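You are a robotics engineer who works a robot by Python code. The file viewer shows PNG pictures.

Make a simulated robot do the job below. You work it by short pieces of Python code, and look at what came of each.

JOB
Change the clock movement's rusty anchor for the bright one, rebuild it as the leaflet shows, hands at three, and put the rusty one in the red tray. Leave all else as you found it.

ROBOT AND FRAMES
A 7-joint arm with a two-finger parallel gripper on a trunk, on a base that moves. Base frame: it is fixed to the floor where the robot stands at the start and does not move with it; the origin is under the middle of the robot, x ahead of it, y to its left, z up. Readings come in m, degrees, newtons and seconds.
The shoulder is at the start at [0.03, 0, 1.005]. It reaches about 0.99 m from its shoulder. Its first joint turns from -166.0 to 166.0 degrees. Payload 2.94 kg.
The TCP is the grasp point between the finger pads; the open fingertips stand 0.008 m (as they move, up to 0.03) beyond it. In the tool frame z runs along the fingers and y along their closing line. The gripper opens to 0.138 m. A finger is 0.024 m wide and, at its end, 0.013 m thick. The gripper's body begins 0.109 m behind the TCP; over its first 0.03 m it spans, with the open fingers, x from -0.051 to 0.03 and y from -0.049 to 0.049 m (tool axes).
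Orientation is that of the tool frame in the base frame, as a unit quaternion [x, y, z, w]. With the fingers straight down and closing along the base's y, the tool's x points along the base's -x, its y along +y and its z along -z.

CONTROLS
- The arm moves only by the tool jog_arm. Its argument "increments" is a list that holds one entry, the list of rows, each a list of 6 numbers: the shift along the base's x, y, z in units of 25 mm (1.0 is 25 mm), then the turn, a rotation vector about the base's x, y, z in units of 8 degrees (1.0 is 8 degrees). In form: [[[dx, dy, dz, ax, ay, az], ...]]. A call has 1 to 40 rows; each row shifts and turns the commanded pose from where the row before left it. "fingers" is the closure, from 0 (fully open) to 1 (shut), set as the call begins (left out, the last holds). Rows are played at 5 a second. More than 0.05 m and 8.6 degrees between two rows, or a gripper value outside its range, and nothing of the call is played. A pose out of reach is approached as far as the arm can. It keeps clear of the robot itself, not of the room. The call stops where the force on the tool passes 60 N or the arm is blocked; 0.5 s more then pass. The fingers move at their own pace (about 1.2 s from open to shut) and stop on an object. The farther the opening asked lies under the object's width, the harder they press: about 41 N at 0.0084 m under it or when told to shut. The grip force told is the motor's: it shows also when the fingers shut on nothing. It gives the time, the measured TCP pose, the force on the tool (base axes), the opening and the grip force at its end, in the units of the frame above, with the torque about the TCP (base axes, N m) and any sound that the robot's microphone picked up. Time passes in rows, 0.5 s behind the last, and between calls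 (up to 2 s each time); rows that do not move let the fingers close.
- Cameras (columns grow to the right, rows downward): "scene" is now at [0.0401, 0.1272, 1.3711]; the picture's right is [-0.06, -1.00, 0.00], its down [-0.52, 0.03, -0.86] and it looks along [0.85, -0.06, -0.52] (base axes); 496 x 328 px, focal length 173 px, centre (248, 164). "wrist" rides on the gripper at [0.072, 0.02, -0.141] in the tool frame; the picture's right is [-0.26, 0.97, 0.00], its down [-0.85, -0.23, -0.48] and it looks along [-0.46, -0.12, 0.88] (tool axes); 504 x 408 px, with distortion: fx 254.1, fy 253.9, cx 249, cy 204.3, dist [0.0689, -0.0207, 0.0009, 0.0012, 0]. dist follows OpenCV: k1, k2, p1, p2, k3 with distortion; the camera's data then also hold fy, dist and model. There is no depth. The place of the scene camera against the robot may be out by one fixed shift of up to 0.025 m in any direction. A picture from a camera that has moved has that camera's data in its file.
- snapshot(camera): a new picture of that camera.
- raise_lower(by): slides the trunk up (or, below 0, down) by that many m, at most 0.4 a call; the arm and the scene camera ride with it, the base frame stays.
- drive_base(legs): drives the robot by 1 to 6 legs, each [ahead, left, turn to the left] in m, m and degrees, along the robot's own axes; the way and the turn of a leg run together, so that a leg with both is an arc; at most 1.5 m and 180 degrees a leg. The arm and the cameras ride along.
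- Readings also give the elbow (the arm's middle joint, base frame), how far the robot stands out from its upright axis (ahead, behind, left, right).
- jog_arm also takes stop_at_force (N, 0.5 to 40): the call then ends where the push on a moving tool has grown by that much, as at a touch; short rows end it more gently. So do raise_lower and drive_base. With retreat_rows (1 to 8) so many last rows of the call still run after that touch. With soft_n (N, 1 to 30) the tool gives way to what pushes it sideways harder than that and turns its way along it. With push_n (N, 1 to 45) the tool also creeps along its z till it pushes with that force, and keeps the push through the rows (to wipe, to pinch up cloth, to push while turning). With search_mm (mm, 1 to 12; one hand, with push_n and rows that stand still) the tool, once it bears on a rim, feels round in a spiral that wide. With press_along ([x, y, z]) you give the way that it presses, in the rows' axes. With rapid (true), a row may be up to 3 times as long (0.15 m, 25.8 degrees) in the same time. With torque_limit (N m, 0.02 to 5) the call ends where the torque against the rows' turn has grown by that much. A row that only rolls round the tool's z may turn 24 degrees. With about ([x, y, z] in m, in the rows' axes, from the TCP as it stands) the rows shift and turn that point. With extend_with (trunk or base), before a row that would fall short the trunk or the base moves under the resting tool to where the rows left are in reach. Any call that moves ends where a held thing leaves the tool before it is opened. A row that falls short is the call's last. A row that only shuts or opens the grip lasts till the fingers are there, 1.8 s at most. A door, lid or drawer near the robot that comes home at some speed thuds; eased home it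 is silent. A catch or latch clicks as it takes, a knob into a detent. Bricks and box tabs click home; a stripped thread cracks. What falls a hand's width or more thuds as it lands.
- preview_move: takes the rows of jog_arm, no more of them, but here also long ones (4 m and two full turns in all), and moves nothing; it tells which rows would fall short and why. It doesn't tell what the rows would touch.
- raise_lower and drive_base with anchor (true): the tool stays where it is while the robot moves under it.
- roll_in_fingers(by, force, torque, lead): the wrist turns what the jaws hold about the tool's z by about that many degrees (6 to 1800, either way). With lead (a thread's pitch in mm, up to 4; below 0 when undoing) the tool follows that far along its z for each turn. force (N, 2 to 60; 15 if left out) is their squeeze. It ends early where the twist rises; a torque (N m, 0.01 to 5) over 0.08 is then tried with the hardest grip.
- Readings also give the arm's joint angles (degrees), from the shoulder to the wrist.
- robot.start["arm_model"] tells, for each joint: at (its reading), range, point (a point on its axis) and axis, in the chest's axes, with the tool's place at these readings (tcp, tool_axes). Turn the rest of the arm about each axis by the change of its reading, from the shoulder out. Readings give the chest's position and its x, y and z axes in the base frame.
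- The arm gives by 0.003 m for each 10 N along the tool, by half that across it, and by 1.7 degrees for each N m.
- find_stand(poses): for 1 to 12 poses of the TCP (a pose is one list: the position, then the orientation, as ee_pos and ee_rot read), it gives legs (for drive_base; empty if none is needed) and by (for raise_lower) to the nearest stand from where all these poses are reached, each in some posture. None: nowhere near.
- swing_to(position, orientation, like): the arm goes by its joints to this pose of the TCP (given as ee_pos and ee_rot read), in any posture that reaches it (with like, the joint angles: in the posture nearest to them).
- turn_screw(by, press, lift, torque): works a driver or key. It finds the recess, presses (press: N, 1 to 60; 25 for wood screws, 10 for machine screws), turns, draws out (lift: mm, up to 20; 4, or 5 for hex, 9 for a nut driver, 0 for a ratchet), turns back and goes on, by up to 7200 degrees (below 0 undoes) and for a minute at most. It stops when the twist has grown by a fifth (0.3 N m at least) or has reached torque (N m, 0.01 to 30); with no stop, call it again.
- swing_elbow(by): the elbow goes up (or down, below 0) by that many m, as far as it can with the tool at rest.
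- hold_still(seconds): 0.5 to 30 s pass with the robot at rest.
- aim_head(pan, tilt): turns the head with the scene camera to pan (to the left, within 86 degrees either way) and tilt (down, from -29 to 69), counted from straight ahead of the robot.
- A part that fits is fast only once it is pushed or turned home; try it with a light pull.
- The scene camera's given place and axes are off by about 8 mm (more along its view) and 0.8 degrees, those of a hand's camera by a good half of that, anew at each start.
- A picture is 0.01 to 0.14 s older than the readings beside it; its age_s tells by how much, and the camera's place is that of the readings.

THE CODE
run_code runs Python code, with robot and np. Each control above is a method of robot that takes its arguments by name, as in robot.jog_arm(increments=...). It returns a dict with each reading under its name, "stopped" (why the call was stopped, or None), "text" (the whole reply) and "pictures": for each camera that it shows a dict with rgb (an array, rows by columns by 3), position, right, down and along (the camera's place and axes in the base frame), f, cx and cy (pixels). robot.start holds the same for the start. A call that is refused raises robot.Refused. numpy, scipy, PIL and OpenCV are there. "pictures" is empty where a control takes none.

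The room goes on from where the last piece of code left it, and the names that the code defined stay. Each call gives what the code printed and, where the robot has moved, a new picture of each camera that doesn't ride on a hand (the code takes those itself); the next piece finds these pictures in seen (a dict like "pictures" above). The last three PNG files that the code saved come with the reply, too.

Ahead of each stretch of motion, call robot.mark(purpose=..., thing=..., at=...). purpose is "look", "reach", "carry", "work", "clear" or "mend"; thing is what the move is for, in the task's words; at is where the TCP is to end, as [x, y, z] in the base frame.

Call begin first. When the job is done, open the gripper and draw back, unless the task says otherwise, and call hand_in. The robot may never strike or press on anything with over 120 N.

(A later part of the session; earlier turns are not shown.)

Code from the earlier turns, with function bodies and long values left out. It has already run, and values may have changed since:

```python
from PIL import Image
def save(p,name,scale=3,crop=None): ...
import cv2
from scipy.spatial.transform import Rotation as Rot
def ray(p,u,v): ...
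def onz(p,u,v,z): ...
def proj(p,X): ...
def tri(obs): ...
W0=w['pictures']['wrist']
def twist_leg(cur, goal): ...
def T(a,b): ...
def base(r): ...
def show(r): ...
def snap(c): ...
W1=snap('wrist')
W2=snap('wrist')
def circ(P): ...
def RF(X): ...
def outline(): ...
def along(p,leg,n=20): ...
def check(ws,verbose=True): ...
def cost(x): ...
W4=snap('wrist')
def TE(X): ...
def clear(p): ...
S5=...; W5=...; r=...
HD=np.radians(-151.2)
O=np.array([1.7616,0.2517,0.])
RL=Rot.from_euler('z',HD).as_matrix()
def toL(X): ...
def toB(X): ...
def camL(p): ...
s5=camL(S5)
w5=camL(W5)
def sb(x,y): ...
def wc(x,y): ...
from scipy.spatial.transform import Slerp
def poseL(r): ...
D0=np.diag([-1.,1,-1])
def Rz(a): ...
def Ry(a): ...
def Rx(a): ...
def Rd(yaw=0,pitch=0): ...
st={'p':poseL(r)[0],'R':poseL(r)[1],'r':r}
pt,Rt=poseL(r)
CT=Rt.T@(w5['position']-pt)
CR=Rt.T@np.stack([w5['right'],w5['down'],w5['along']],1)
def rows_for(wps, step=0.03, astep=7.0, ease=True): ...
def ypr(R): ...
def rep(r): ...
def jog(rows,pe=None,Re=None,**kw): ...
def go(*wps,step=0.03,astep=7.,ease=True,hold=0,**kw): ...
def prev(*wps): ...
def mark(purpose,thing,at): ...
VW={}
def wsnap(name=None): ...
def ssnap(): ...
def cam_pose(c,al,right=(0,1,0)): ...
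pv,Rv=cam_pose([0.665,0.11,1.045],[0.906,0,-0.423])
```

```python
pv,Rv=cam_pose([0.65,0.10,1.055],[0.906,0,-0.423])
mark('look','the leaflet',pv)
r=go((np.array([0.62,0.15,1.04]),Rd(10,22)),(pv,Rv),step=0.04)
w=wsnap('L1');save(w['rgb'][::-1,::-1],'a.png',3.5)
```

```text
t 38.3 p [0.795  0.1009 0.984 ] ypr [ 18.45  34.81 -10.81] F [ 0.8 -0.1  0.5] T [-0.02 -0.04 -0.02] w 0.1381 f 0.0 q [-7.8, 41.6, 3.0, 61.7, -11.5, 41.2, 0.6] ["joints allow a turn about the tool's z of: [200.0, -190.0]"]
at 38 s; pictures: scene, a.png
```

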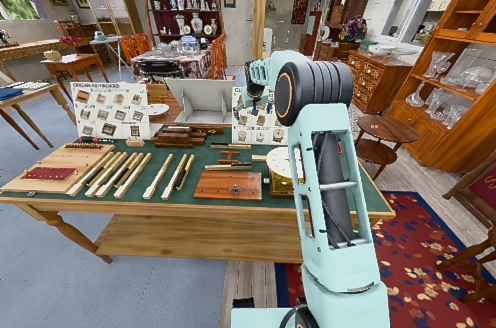

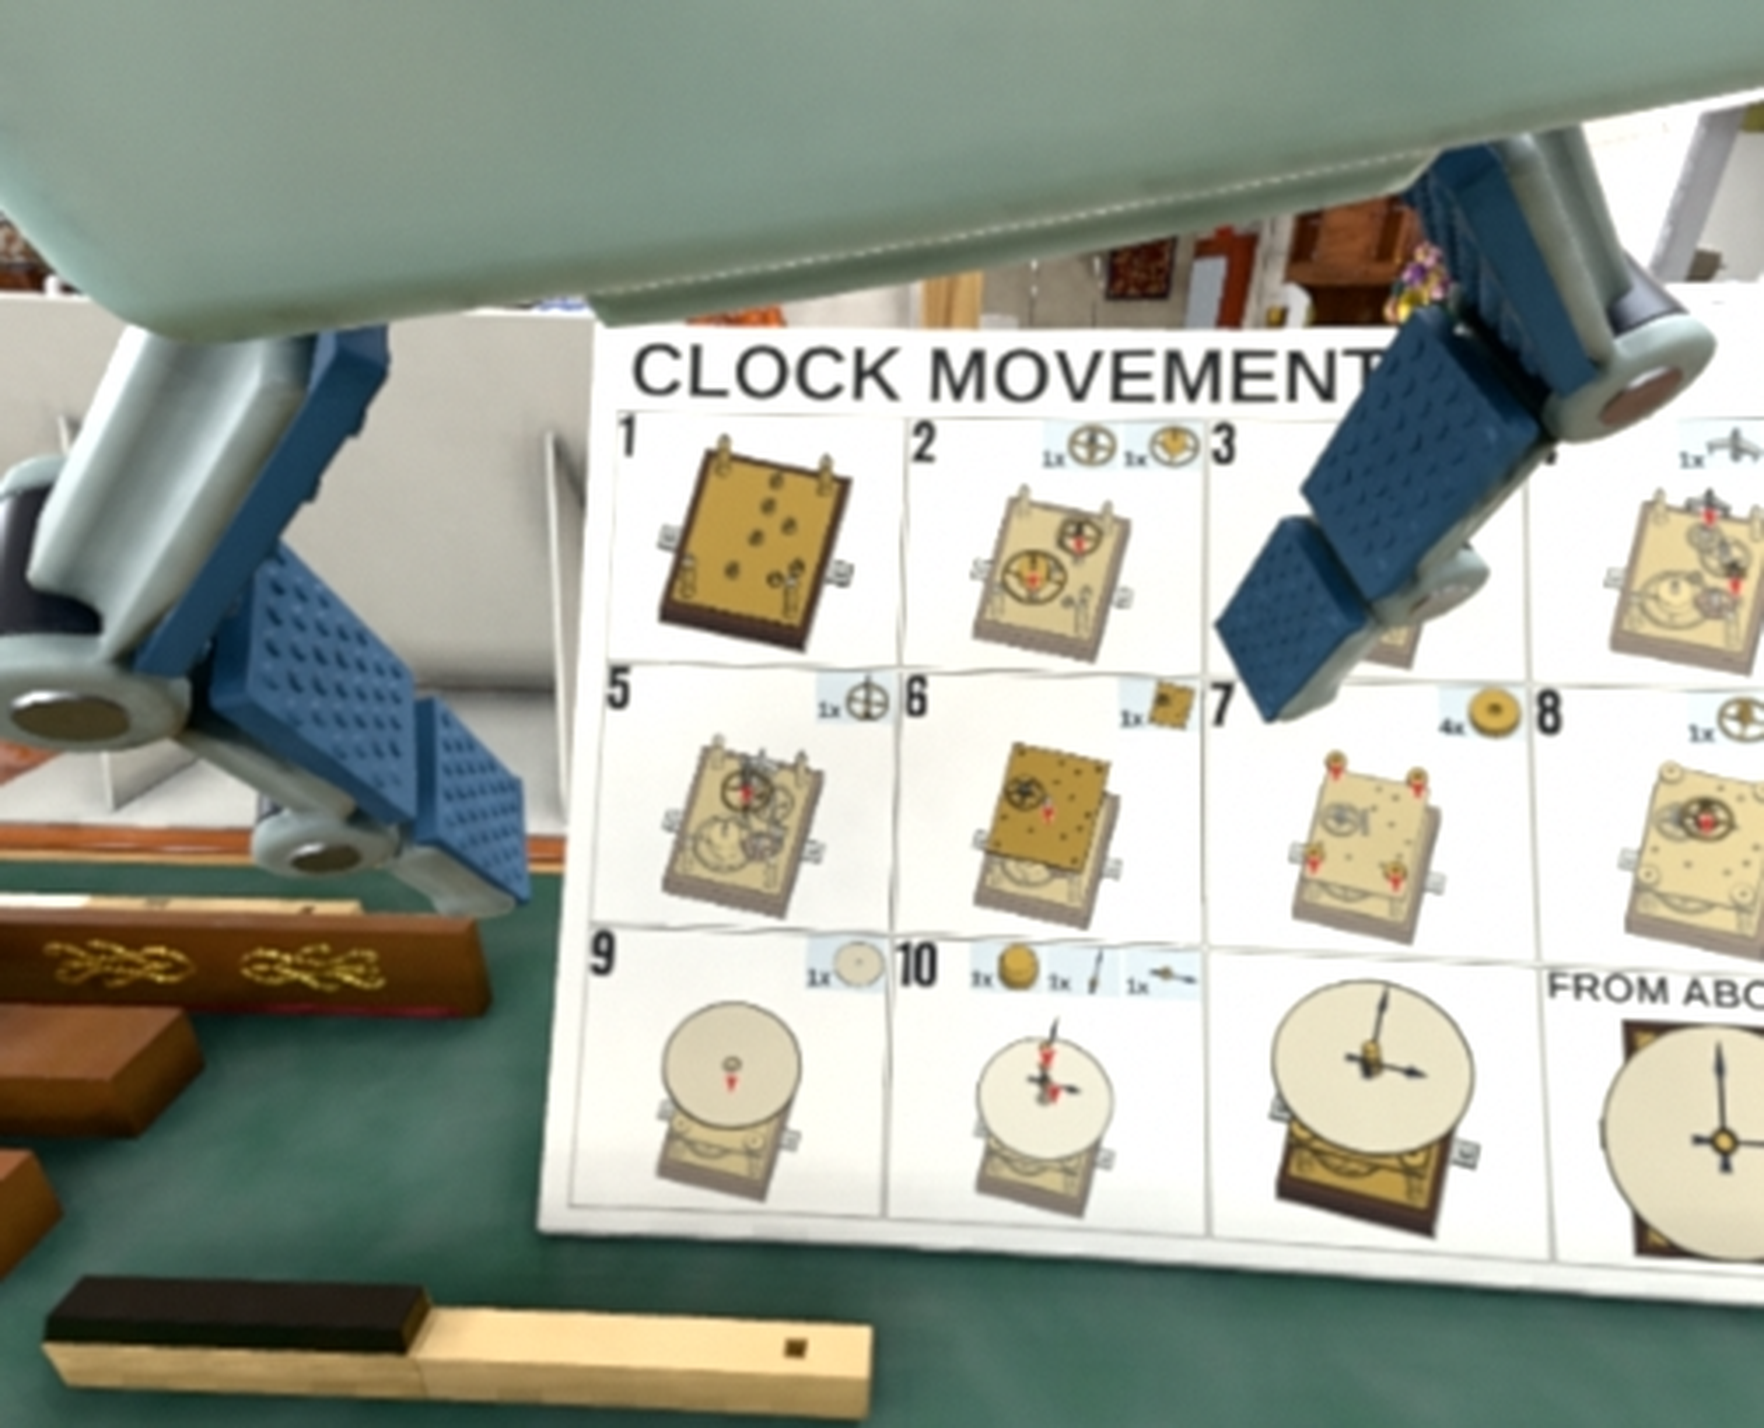

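```python
def wf(x,y,s=3.5): return (503-(x/s-0.5),407-(y/s-0.5))
L1=VW['L1']
print([onz(L1,*wf(538,1230),z) for z in (0.78,0.79,0.8)],[onz(L1,*wf(1760,1303),z) for z in (0.78,0.79,0.8)])
print(tri([(L1,*wf(795,1348)),(s5,243.5,145.6)]))
print(tri([(L1,*wf(597,325)),(s5,231.8,86.6)]))
pv2,_=cam_pose([0.69,-0.065,1.045],[0.906,0,-0.423])
mark('look','the leaflet',pv2)
r=go((pv2,Rv),step=0.035)
w=wsnap('L2');save(w['rgb'][::-1,::-1],'a.png',3.5)
```

```text
[array([0.8452, 0.2142, 0.78  ]), array([0.8382, 0.2101, 0.79  ]), array([0.8312, 0.206 , 0.8   ])] [array([ 0.8244, -0.1543,  0.78  ]), array([ 0.8181, -0.145 ,  0.79  ]), array([ 0.8118, -0.1357,  0.8   ])]
(array([0.8137, 0.1456, 0.7763]), [0.0167, 0.0167])
(array([1.0177, 0.2181, 1.0356]), [0.0101, 0.0101])
t 40.1 p [ 0.8342 -0.0654  0.975 ] ypr [ 18.45  34.81 -10.81] F [ 0.6 -0.8 -0.1] T [0.03 0.03 0.03] w 0.1381 f 0.0 q [9.9, 49.9, 9.7, 48.8, -5.3, 45.4, -18.7] ["joints allow a turn about the tool's z of: [210.0, -170.0]"]
at 40 s; pictures: scene, a.png
```

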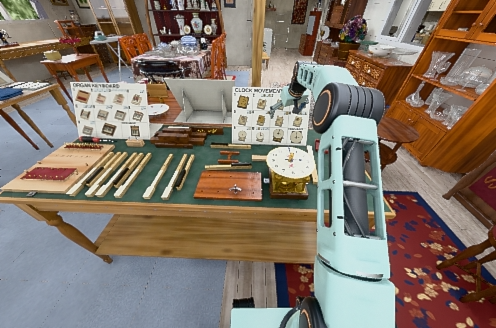

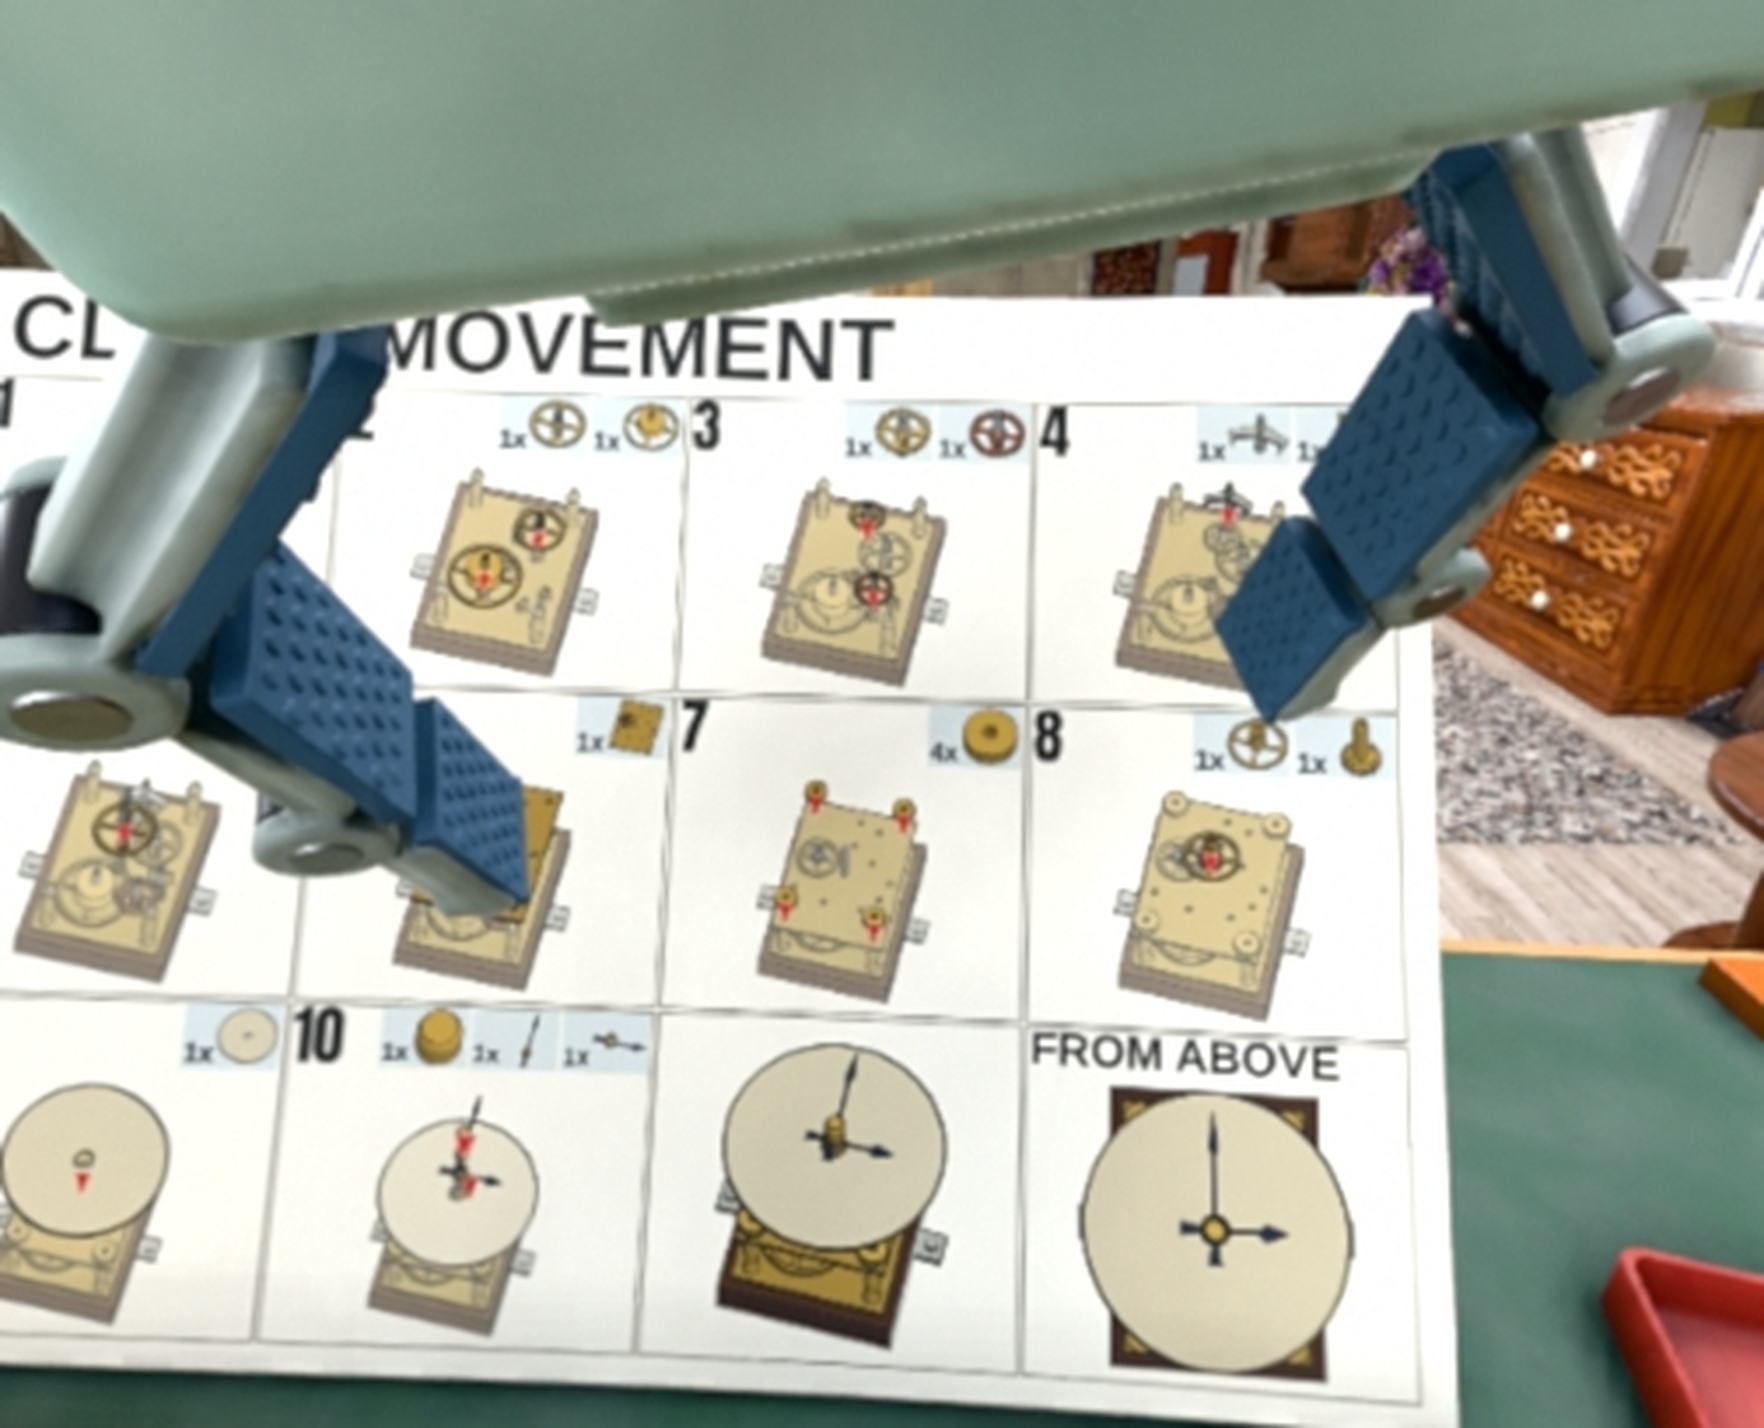

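```python
A1=VW['L1']['rgb'][::-1,::-1];A2=VW['L2']['rgb'][::-1,::-1]
def up(a,box,s):
    im=Image.fromarray(np.ascontiguousarray(a).astype(np.uint8)).crop(box)
    return im.resize((int(im.width*s),int(im.height*s)),Image.BICUBIC)
def sheet(ims,name,cols):
    w=max(i.width for i in ims);h=max(i.height for i in ims);rows=-(-len(ims)//cols)
    S=Image.new('RGB',(w*cols,h*rows),(128,128,128))
    for k,i in enumerate(ims): S.paste(i,((k%cols)*w,(k//cols)*h))
    S.save(name)
sheet([up(A1,(172,115,262,195),9),up(A2,(100,110,200,198),8),up(A2,(198,112,298,200),8),up(A2,(298,112,398,200),8)],'a.png',2)
sheet([up(A1,(168,188,258,268),9),up(A1,(256,188,346,272),9),up(A2,(192,200,292,290),8),up(A2,(295,200,400,295),8)],'b.png',2)
sheet([up(A1,(164,265,256,350),9),up(A2,(82,286,188,385),7.5),up(A2,(186,290,292,392),7.5),up(A1,(430,115,504,200),9)],'c.png',2)
```

```text
at 40 s; pictures: a.png, b.png, c.png
```

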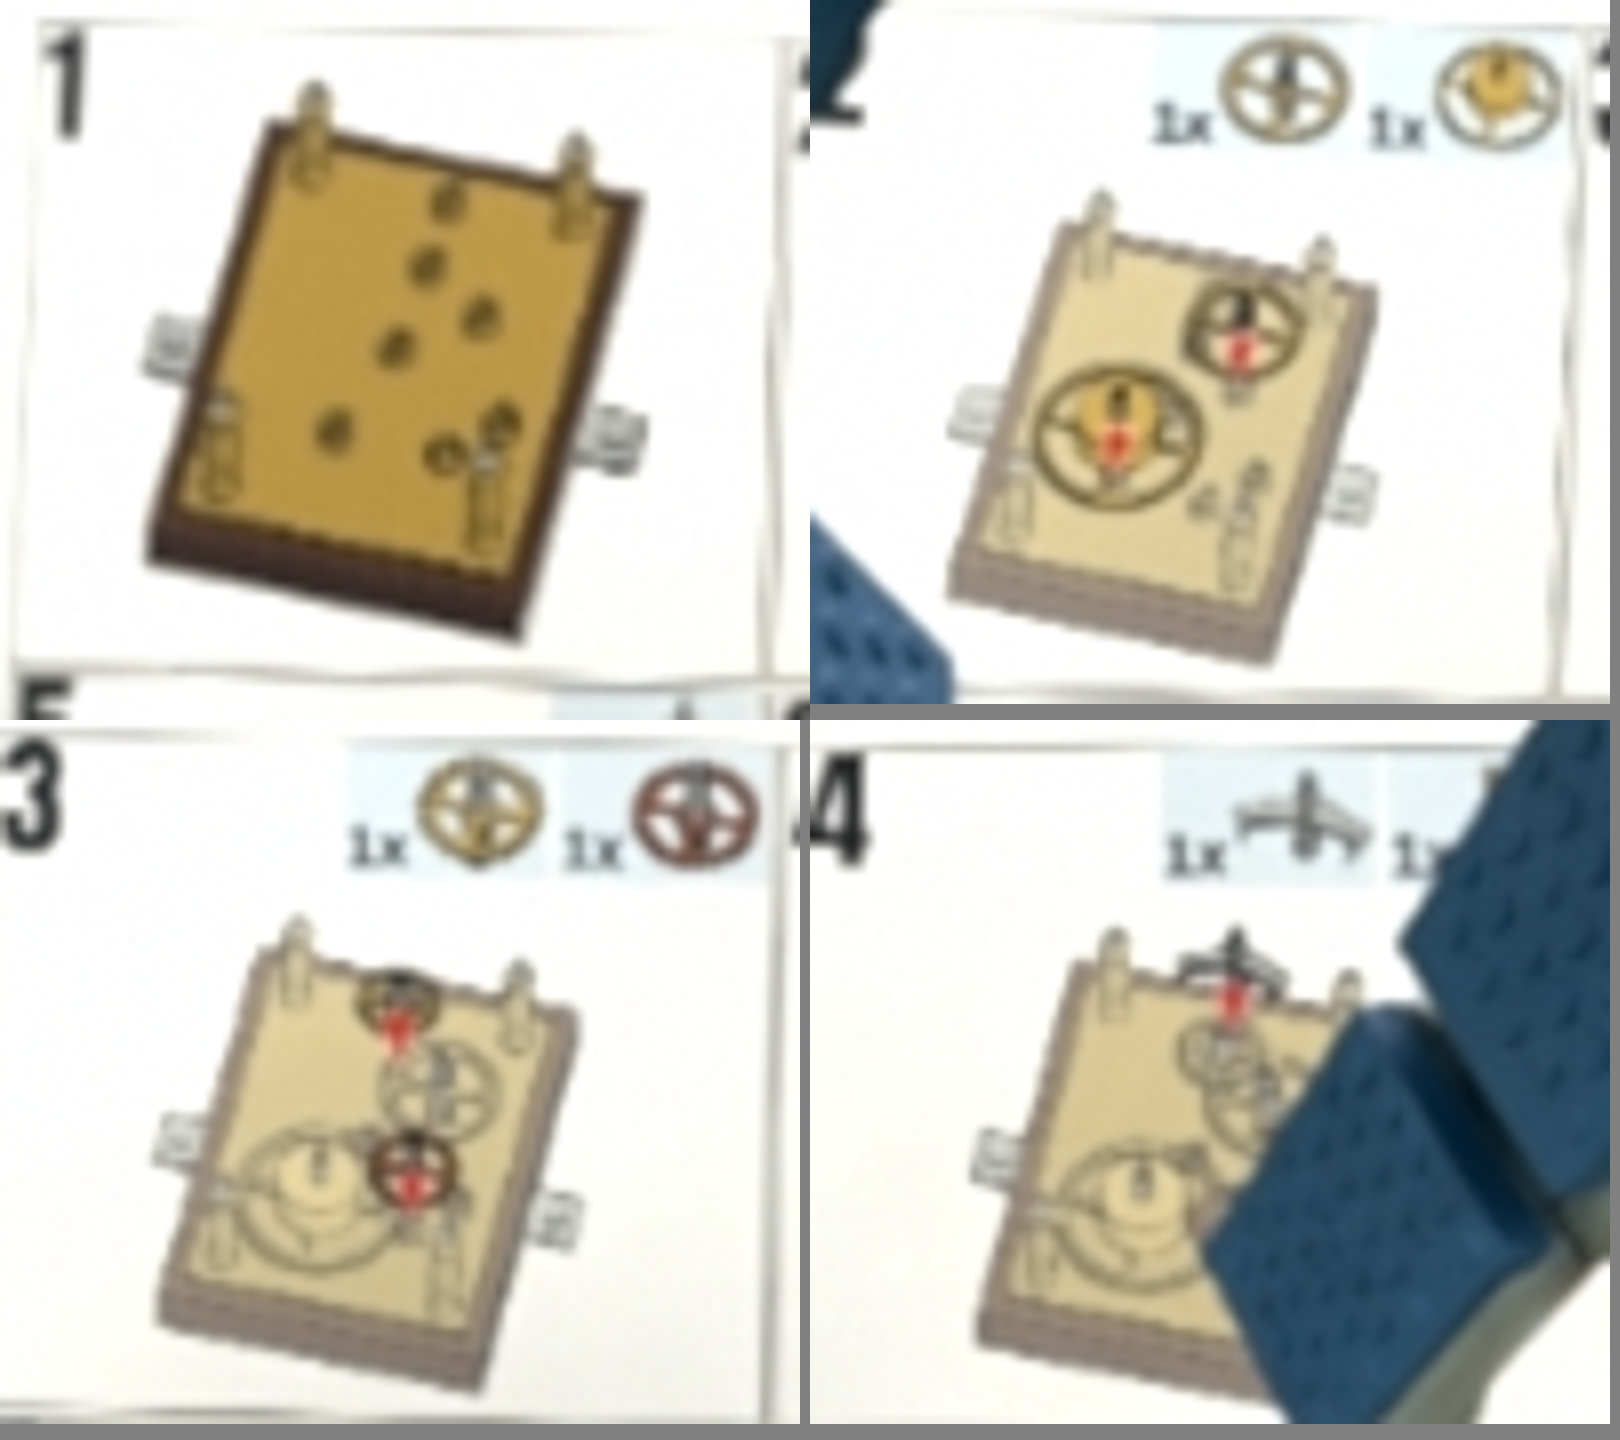

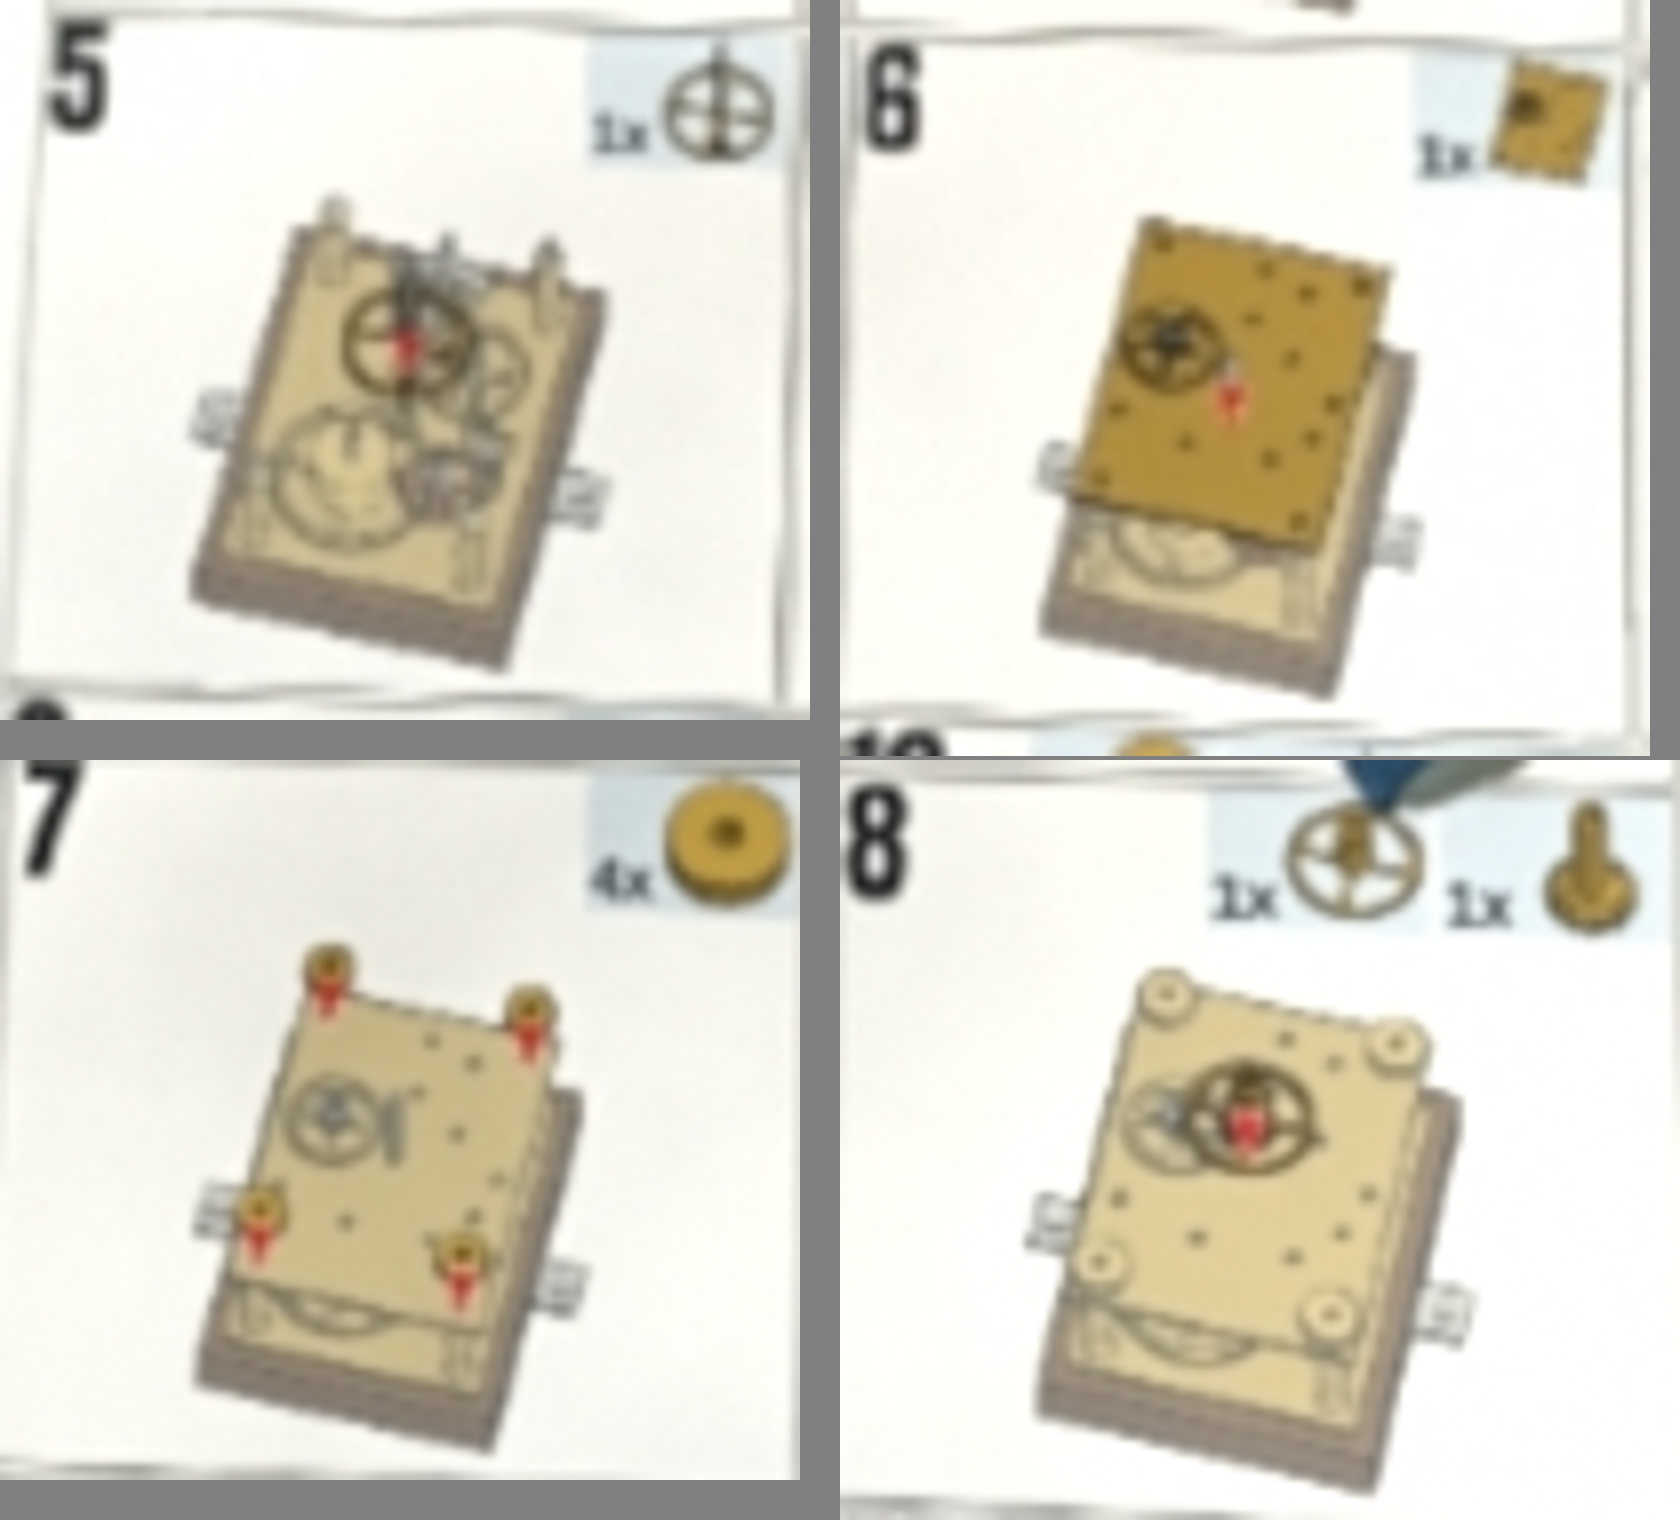

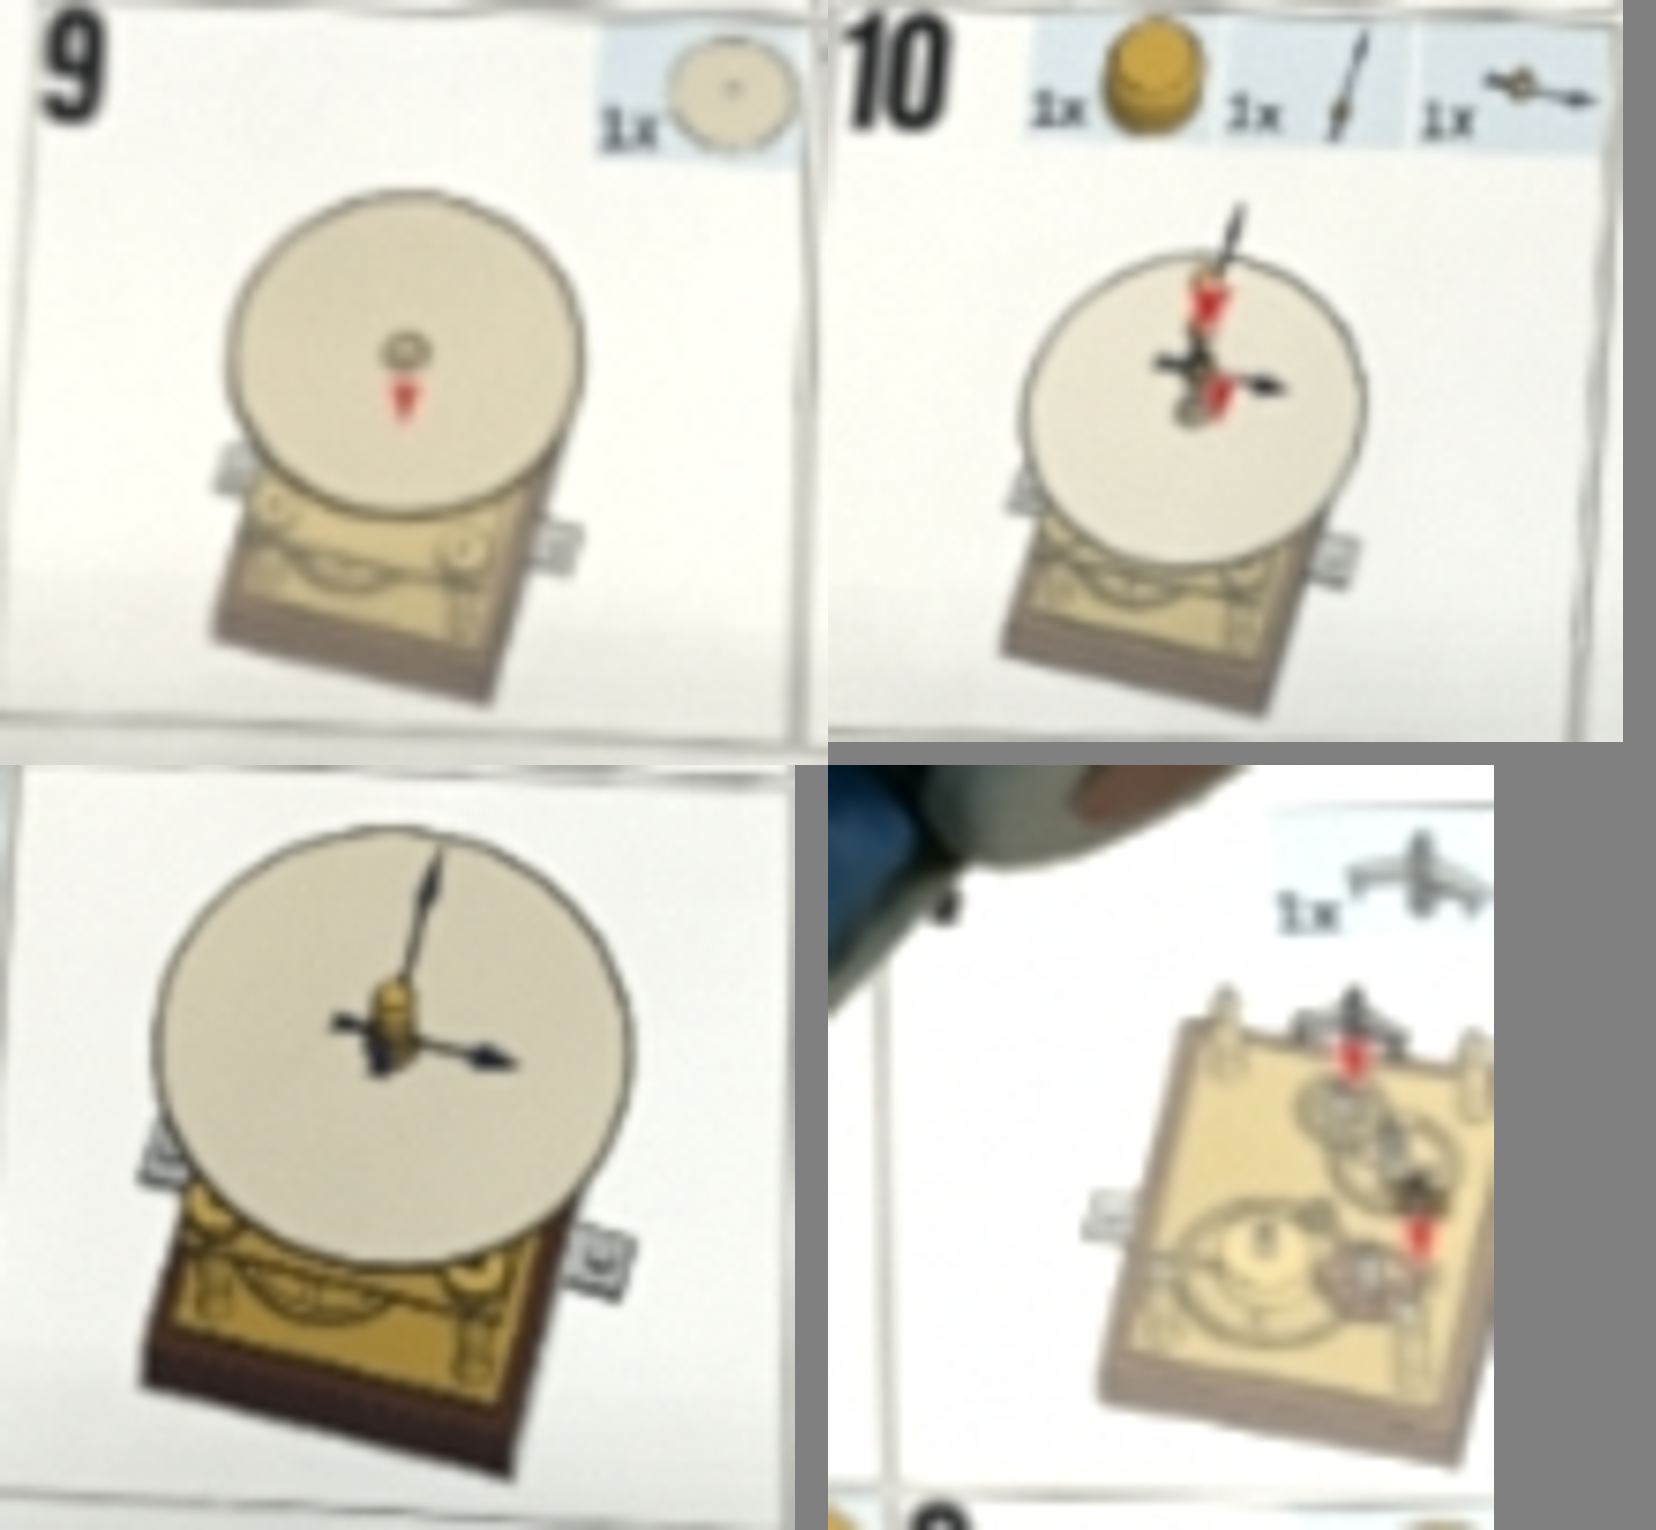

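```python
mark('reach','the cap on the hands',[0.60,-0.025,1.04])
r=go((np.array([0.72,-0.04,1.03]),Rd(8,15)),(np.array([0.60,-0.025,1.04]),Rd(0,0)),step=0.035,hold=1)
w=wsnap('C1');save(w['rgb'][::-1,::-1],'a.png',3.5)
print(w['tR'].T@(w['position']-w['tp']))
```

```text
t 42.7 p [ 0.6003 -0.0259  1.0391] ypr [ 0.16 -0.02  0.36] F [-0.2  0.7 -0.5] T [-0.   -0.01 -0.02] w 0.1381 f 0.0 q [6.2, 32.2, 6.2, 60.3, -3.0, 87.6, -1.0] ["joints allow a turn about the tool's z of: [190.0, -190.0]"]
[ 0.0747  0.0201 -0.1416]
at 43 s; pictures: scene, a.png
```

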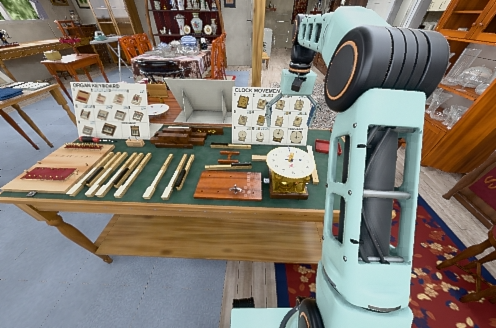

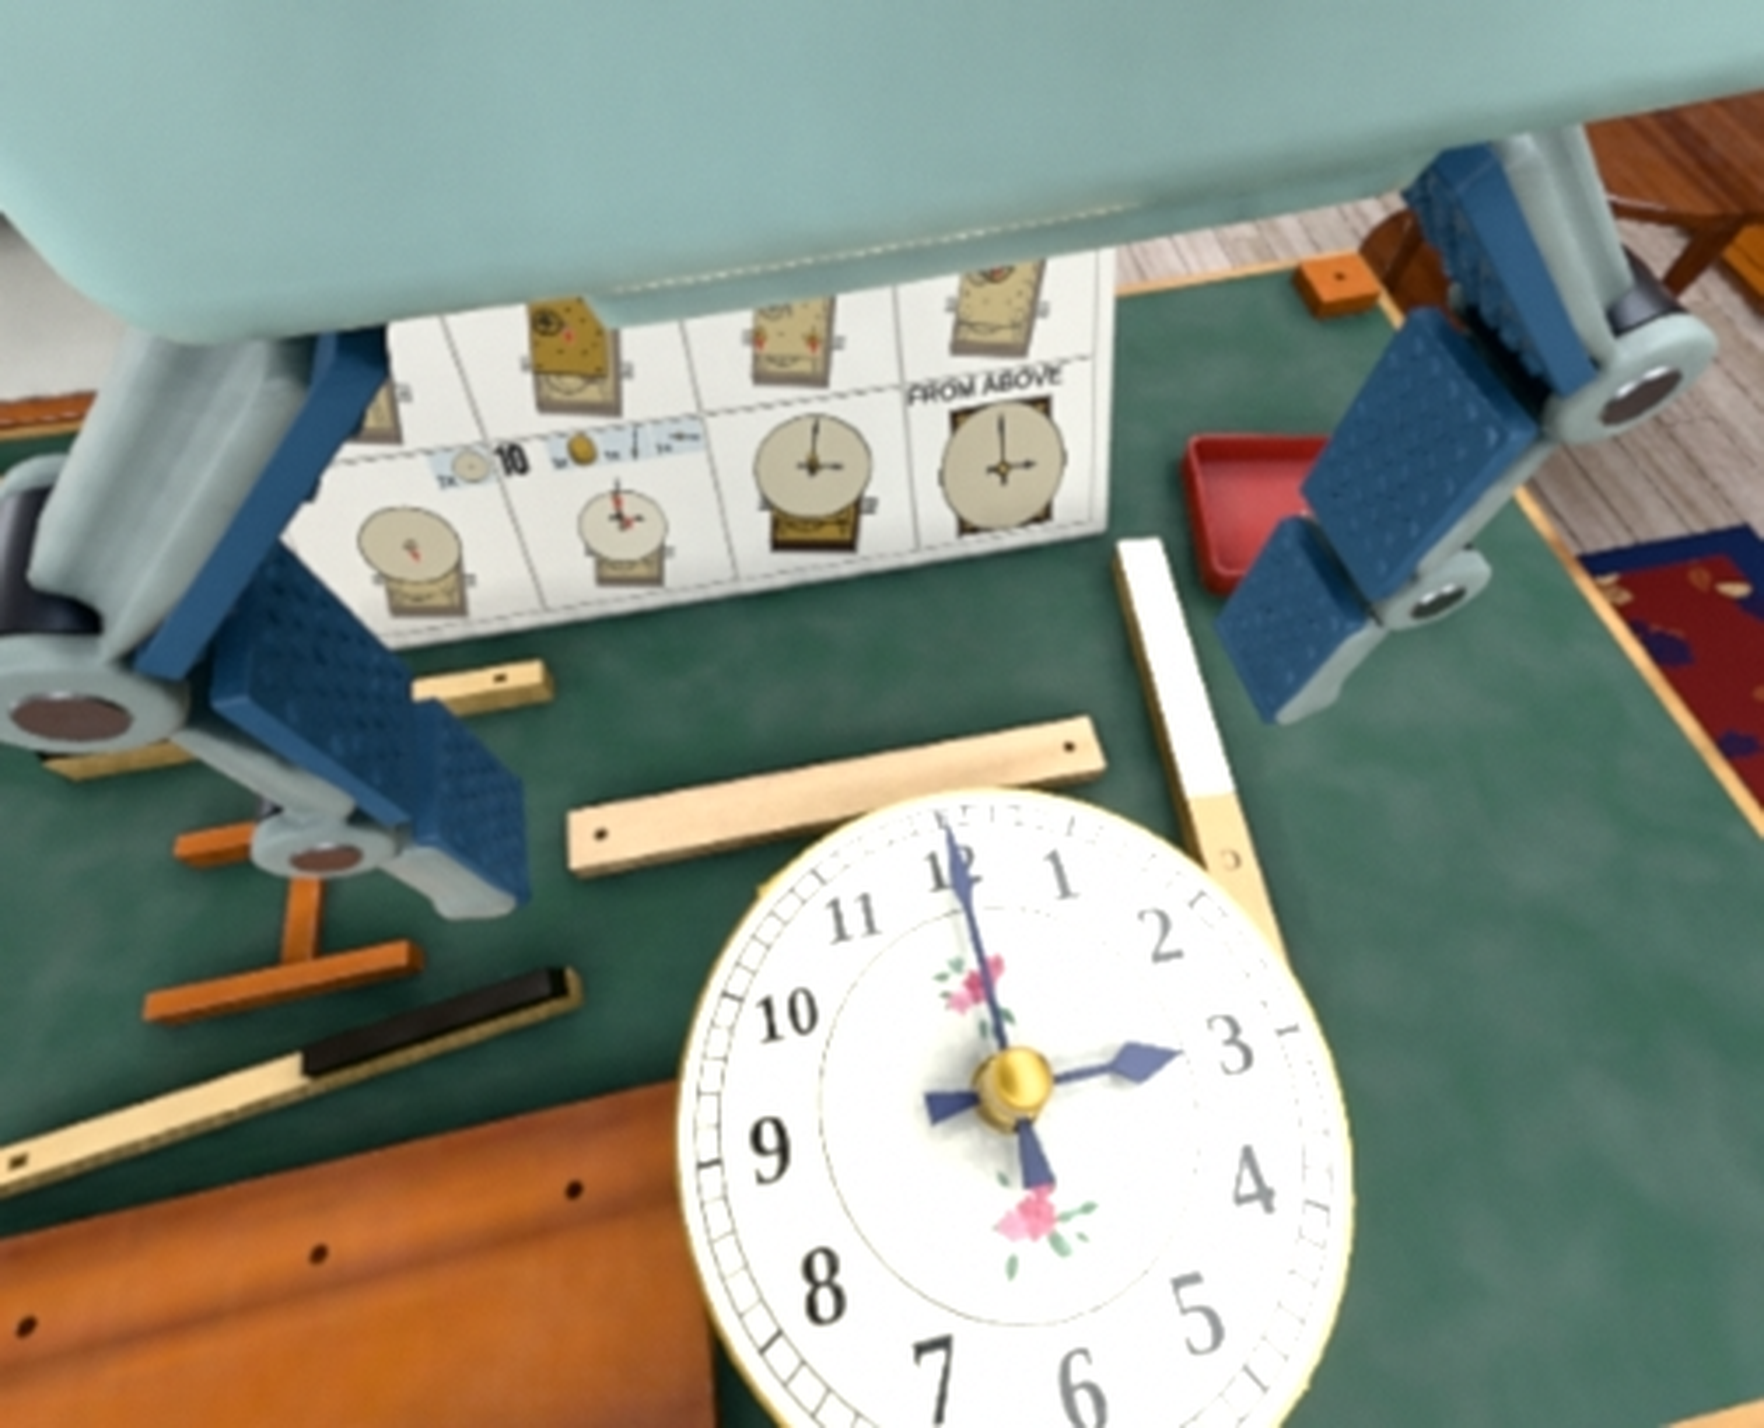

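```python
for i in range(3):
    o=robot.snapshot(camera='wrist');print(o['text'],o['taken'],{k:v for k,v in o['pictures']['wrist'].items() if k in('position','along','right','age_s')})
print(st['r']['ee_pos'],st['r']['ee_rot'],st['r'].keys())
pw=st['r']['pictures']
print(pw.keys())
if 'wrist' in pw: print({k:v for k,v in pw['wrist'].items() if k!='rgb'})
print(st['p'],toB(st['p']))
```

```text
taken  {'position': array([1.2977, 0.0045, 1.1809]), 'right': array([ 0.2392, -0.971 ,  0.0048]), 'along': array([-0.4605, -0.1178, -0.8798]), 'age_s': 0.018}
taken  {'position': array([1.2977, 0.0045, 1.1809]), 'right': array([ 0.2392, -0.971 ,  0.0048]), 'along': array([-0.4605, -0.1178, -0.8798]), 'age_s': 0.018}
taken  {'position': array([1.2977, 0.0045, 1.1809]), 'right': array([ 0.2392, -0.971 ,  0.0048]), 'along': array([-0.4605, -0.1178, -0.8798]), 'age_s': 0.018}
[1.2231, -0.0148, 1.0391] [0.968, 0.25, 0.001, 0.003] dict_keys(['stopped', 'text', 'time', 'ee_pos', 'ee_rot', 'contact_force', 'torque', 'grip_width', 'finger_force', 'joint angles', 'elbow', "joints allow a turn about the tool's z of", 'trunk travel left (down, up)', 'robot x, y, heading', 'stands out', 'chest position', 'chest axes', 'head pan, tilt', 'stops so far', 'pictures'])
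dict_keys([])
[ 0.6   -0.025  1.04 ] [ 1.2238 -0.0154  1.04  ]
at 43 s; pictures: none, as the robot has not moved
```

```python
for i in range(3):
    r=robot.hold_still(seconds=0.5);rep(r);st['r']=r
    w=wsnap();print(w['position'],w['tR'].T@(w['position']-w['tp']),r['chest position'],r['chest axes'],r['robot x, y, heading'])
d=w['rgb'].astype(float)-VW['C1']['rgb'];print(np.abs(d).mean())
g=lambda p:cv2.cvtColor(p['rgb'].astype(np.uint8),cv2.COLOR_RGB2GRAY).astype(np.float32)
print(cv2.phaseCorrelate(g(w)[0:170,110:340],g(VW['C1'])[0:170,110:340]))
```

```text
t 43.2 p [ 0.6004 -0.0258  1.039 ] ypr [ 0.16 -0.02  0.36] F [-0.8  0.1 -0.2] T [-0.03  0.01  0.03] w 0.1381 f 0.0 q [6.2, 32.3, 6.2, 60.2, -3.0, 87.7, -1.0] ['mean force: [-0.31, -0.47, 0.03]']
[ 0.5258 -0.007   1.1809] [ 0.0746  0.02   -0.1417] [1.7616, 0.2517, 1.0045] [[-0.8761, -0.4822, 0.0], [0.4822, -0.8761, 0.0], [0.0, 0.0, 1.0]] [1.7609, 0.2515, -151.3]
t 43.7 p [ 0.6004 -0.0258  1.039 ] ypr [ 0.16 -0.02  0.36] F [0.  0.1 0.4] T [-0.01  0.    0.06] w 0.1381 f 0.0 q [6.2, 32.3, 6.2, 60.2, -3.0, 87.7, -1.0] ['mean force: [0.03, 0.25, 0.15]']
[ 0.5258 -0.007   1.1809] [ 0.0746  0.02   -0.1417] [1.7616, 0.2517, 1.0045] [[-0.8761, -0.4822, 0.0], [0.4822, -0.8761, 0.0], [0.0, 0.0, 1.0]] [1.7609, 0.2515, -151.3]
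t 44.2 p [ 0.6004 -0.0258  1.0391] ypr [ 0.16 -0.02  0.36] F [ 0.3 -0.4 -0.3] T [-0.03  0.01 -0.01] w 0.1381 f 0.1 q [6.2, 32.3, 6.2, 60.2, -3.0, 87.7, -1.0] ['mean force: [-0.2, -0.36, -0.18]']
[ 0.5258 -0.007   1.1809] [ 0.0746  0.02   -0.1416] [1.7616, 0.2517, 1.0045] [[-0.8761, -0.4822, 0.0], [0.4822, -0.8761, 0.0], [0.0, 0.0, 1.0]] [1.7609, 0.2515, -151.3]
3.8291981144309575
((0.014466897249903354, 0.02634012194957336), 0.9950133009310121)
at 44 s; pictures: scene
```

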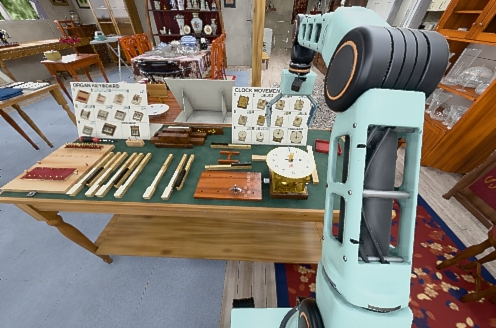

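```python
def camR(p): return np.stack([p['right'],p['down'],p['along']],1)
R0=Rot.from_quat([0,1,0,0]).as_matrix()
CR0=R0.T@camR(W0); CT0=R0.T@(W0['position']-np.array(robot.start['ee_pos']))
print(CT0,CR0)
for n,(pc,Rc) in dict(L1=(pv,Rv),L2=(pv2,Rv),C1=(np.array([0.6,-0.025,1.04]),Rd())).items():
    p=VW[n]; Rt=camR(p)@CR0.T; pt=p['position']-Rt@CT0
    print(n,'cam-derived - cmd',(pt-pc)*1000,Rot.from_matrix(Rt@Rc.T).as_rotvec(degrees=True),' read - cmd',(p['tp']-pc)*1000,Rot.from_matrix(p['tR']@Rc.T).as_rotvec(degrees=True))
for W,e in [(W1,[0.4783, 0.4207, 1.0197]),(W2,[0.4783, 0.4207, 1.0197]),(W4,[1.0921, 1.0601, 1.0193]),(W5,[1.5228,-0.1076,1.0204])]:
    Rt=camR(W)@CR0.T;print(W['position']-Rt@CT0-e,ypr(Rt))
```

```text
[ 0.0723  0.0208 -0.1403] [[-0.2624 -0.8485 -0.4595]
 [ 0.965  -0.231  -0.1246]
 [-0.0004 -0.4761  0.8794]]
L1 cam-derived - cmd [ 0.3735 -0.1252  0.8906] [ 0.0389  0.2013 -0.0154]  read - cmd [ 0.3538  0.886  -1.9362] [-0.0056  0.2015 -0.0082]
L2 cam-derived - cmd [ 0.6432 -1.9932  0.6093] [ 0.0861 -0.0437  0.0251]  read - cmd [-0.4831 -0.3423 -0.9362] [-0.0056  0.2015 -0.0082]
C1 cam-derived - cmd [-1.9637 -1.7152  0.5294] [ 0.2579 -0.0129  0.2521]  read - cmd [ 0.2785 -0.8886 -0.9   ] [0.3616 0.0255 0.1621]
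[ 0.002  -0.      0.0021] [11.0544  0.0146 -0.029 ]
[ 0.002  -0.      0.0021] [11.0557  0.0151 -0.0266]
[ 0.0017 -0.0009  0.0016] [31.9034  0.0346 -0.0242]
[-0.0004  0.0011  0.0013] [-151.1358    0.0869   -0.0287]
at 44 s; pictures: none, as the robot has not moved
```

```python
C1=VW['C1'];L2=VW['L2'];VW['W5']=w5;w5['tp'],w5['tR']=np.array([0.3824,0.1998,1.0204]),Rd(-0.09)
def c1(x,y): return (C1,*wf(x,y))
for n,a,b in [('h5',(27,1327),(1556,454)),('h6',(319,1254),(1280,500)),('h7',(574,1189),(1031,543)),('cap',(1020,1075),(392,958)),('n9',(769,1150),(692,803)),('n8',(823,1285),(612,719)),('n10',(786,1013),(700,890)),('n11',(852,916),(653,960)),('mtip',(945,815),(550,1072)),('rail',(601,834),(1079,828)),('keyhole',(17,1161),(1605,584))]:
    print(n,tri([c1(*a),wc(*b)]))
print('key',tri([c1(500,678),(L1,*wf(795,1348))]))
print('leafBR',tri([c1(1109,531),(L2,*wf(1458,1428))]))
save(C1['rgb'][::-1,::-1],'a.png',12,(240,260,345,360))
```

```text
h5 (array([0.5706, 0.2936, 0.7921]), [0.0007, 0.0007])
h6 (array([0.5656, 0.1991, 0.7911]), [0.0008, 0.0008])
h7 (array([0.5608, 0.1092, 0.7907]), [0.0009, 0.0009])
cap (array([ 0.5429, -0.045 ,  0.9369]), [0.001, 0.001])
n9 (array([0.5457, 0.0236, 0.9014]), [0.0007, 0.0007])
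n8 (array([0.5116, 0.0158, 0.9007]), [0.0007, 0.0007])
n10 (array([0.5796, 0.0114, 0.9011]), [0.0013, 0.0013])
n11 (array([ 0.603 , -0.0143,  0.9014]), [0.001, 0.001])
mtip (array([ 0.6221, -0.0501,  0.9173]), [0.0011, 0.0011])
rail (array([0.7013, 0.0853, 0.7911]), [0.0009, 0.0009])
keyhole (array([0.6264, 0.3028, 0.7968]), [0.0008, 0.0008])
key (array([0.8088, 0.1291, 0.7788]), [0.0011, 0.0011])
leafBR (array([ 0.855 , -0.2388,  0.7256]), [0.0003, 0.0003])
at 44 s; pictures: a.png
```

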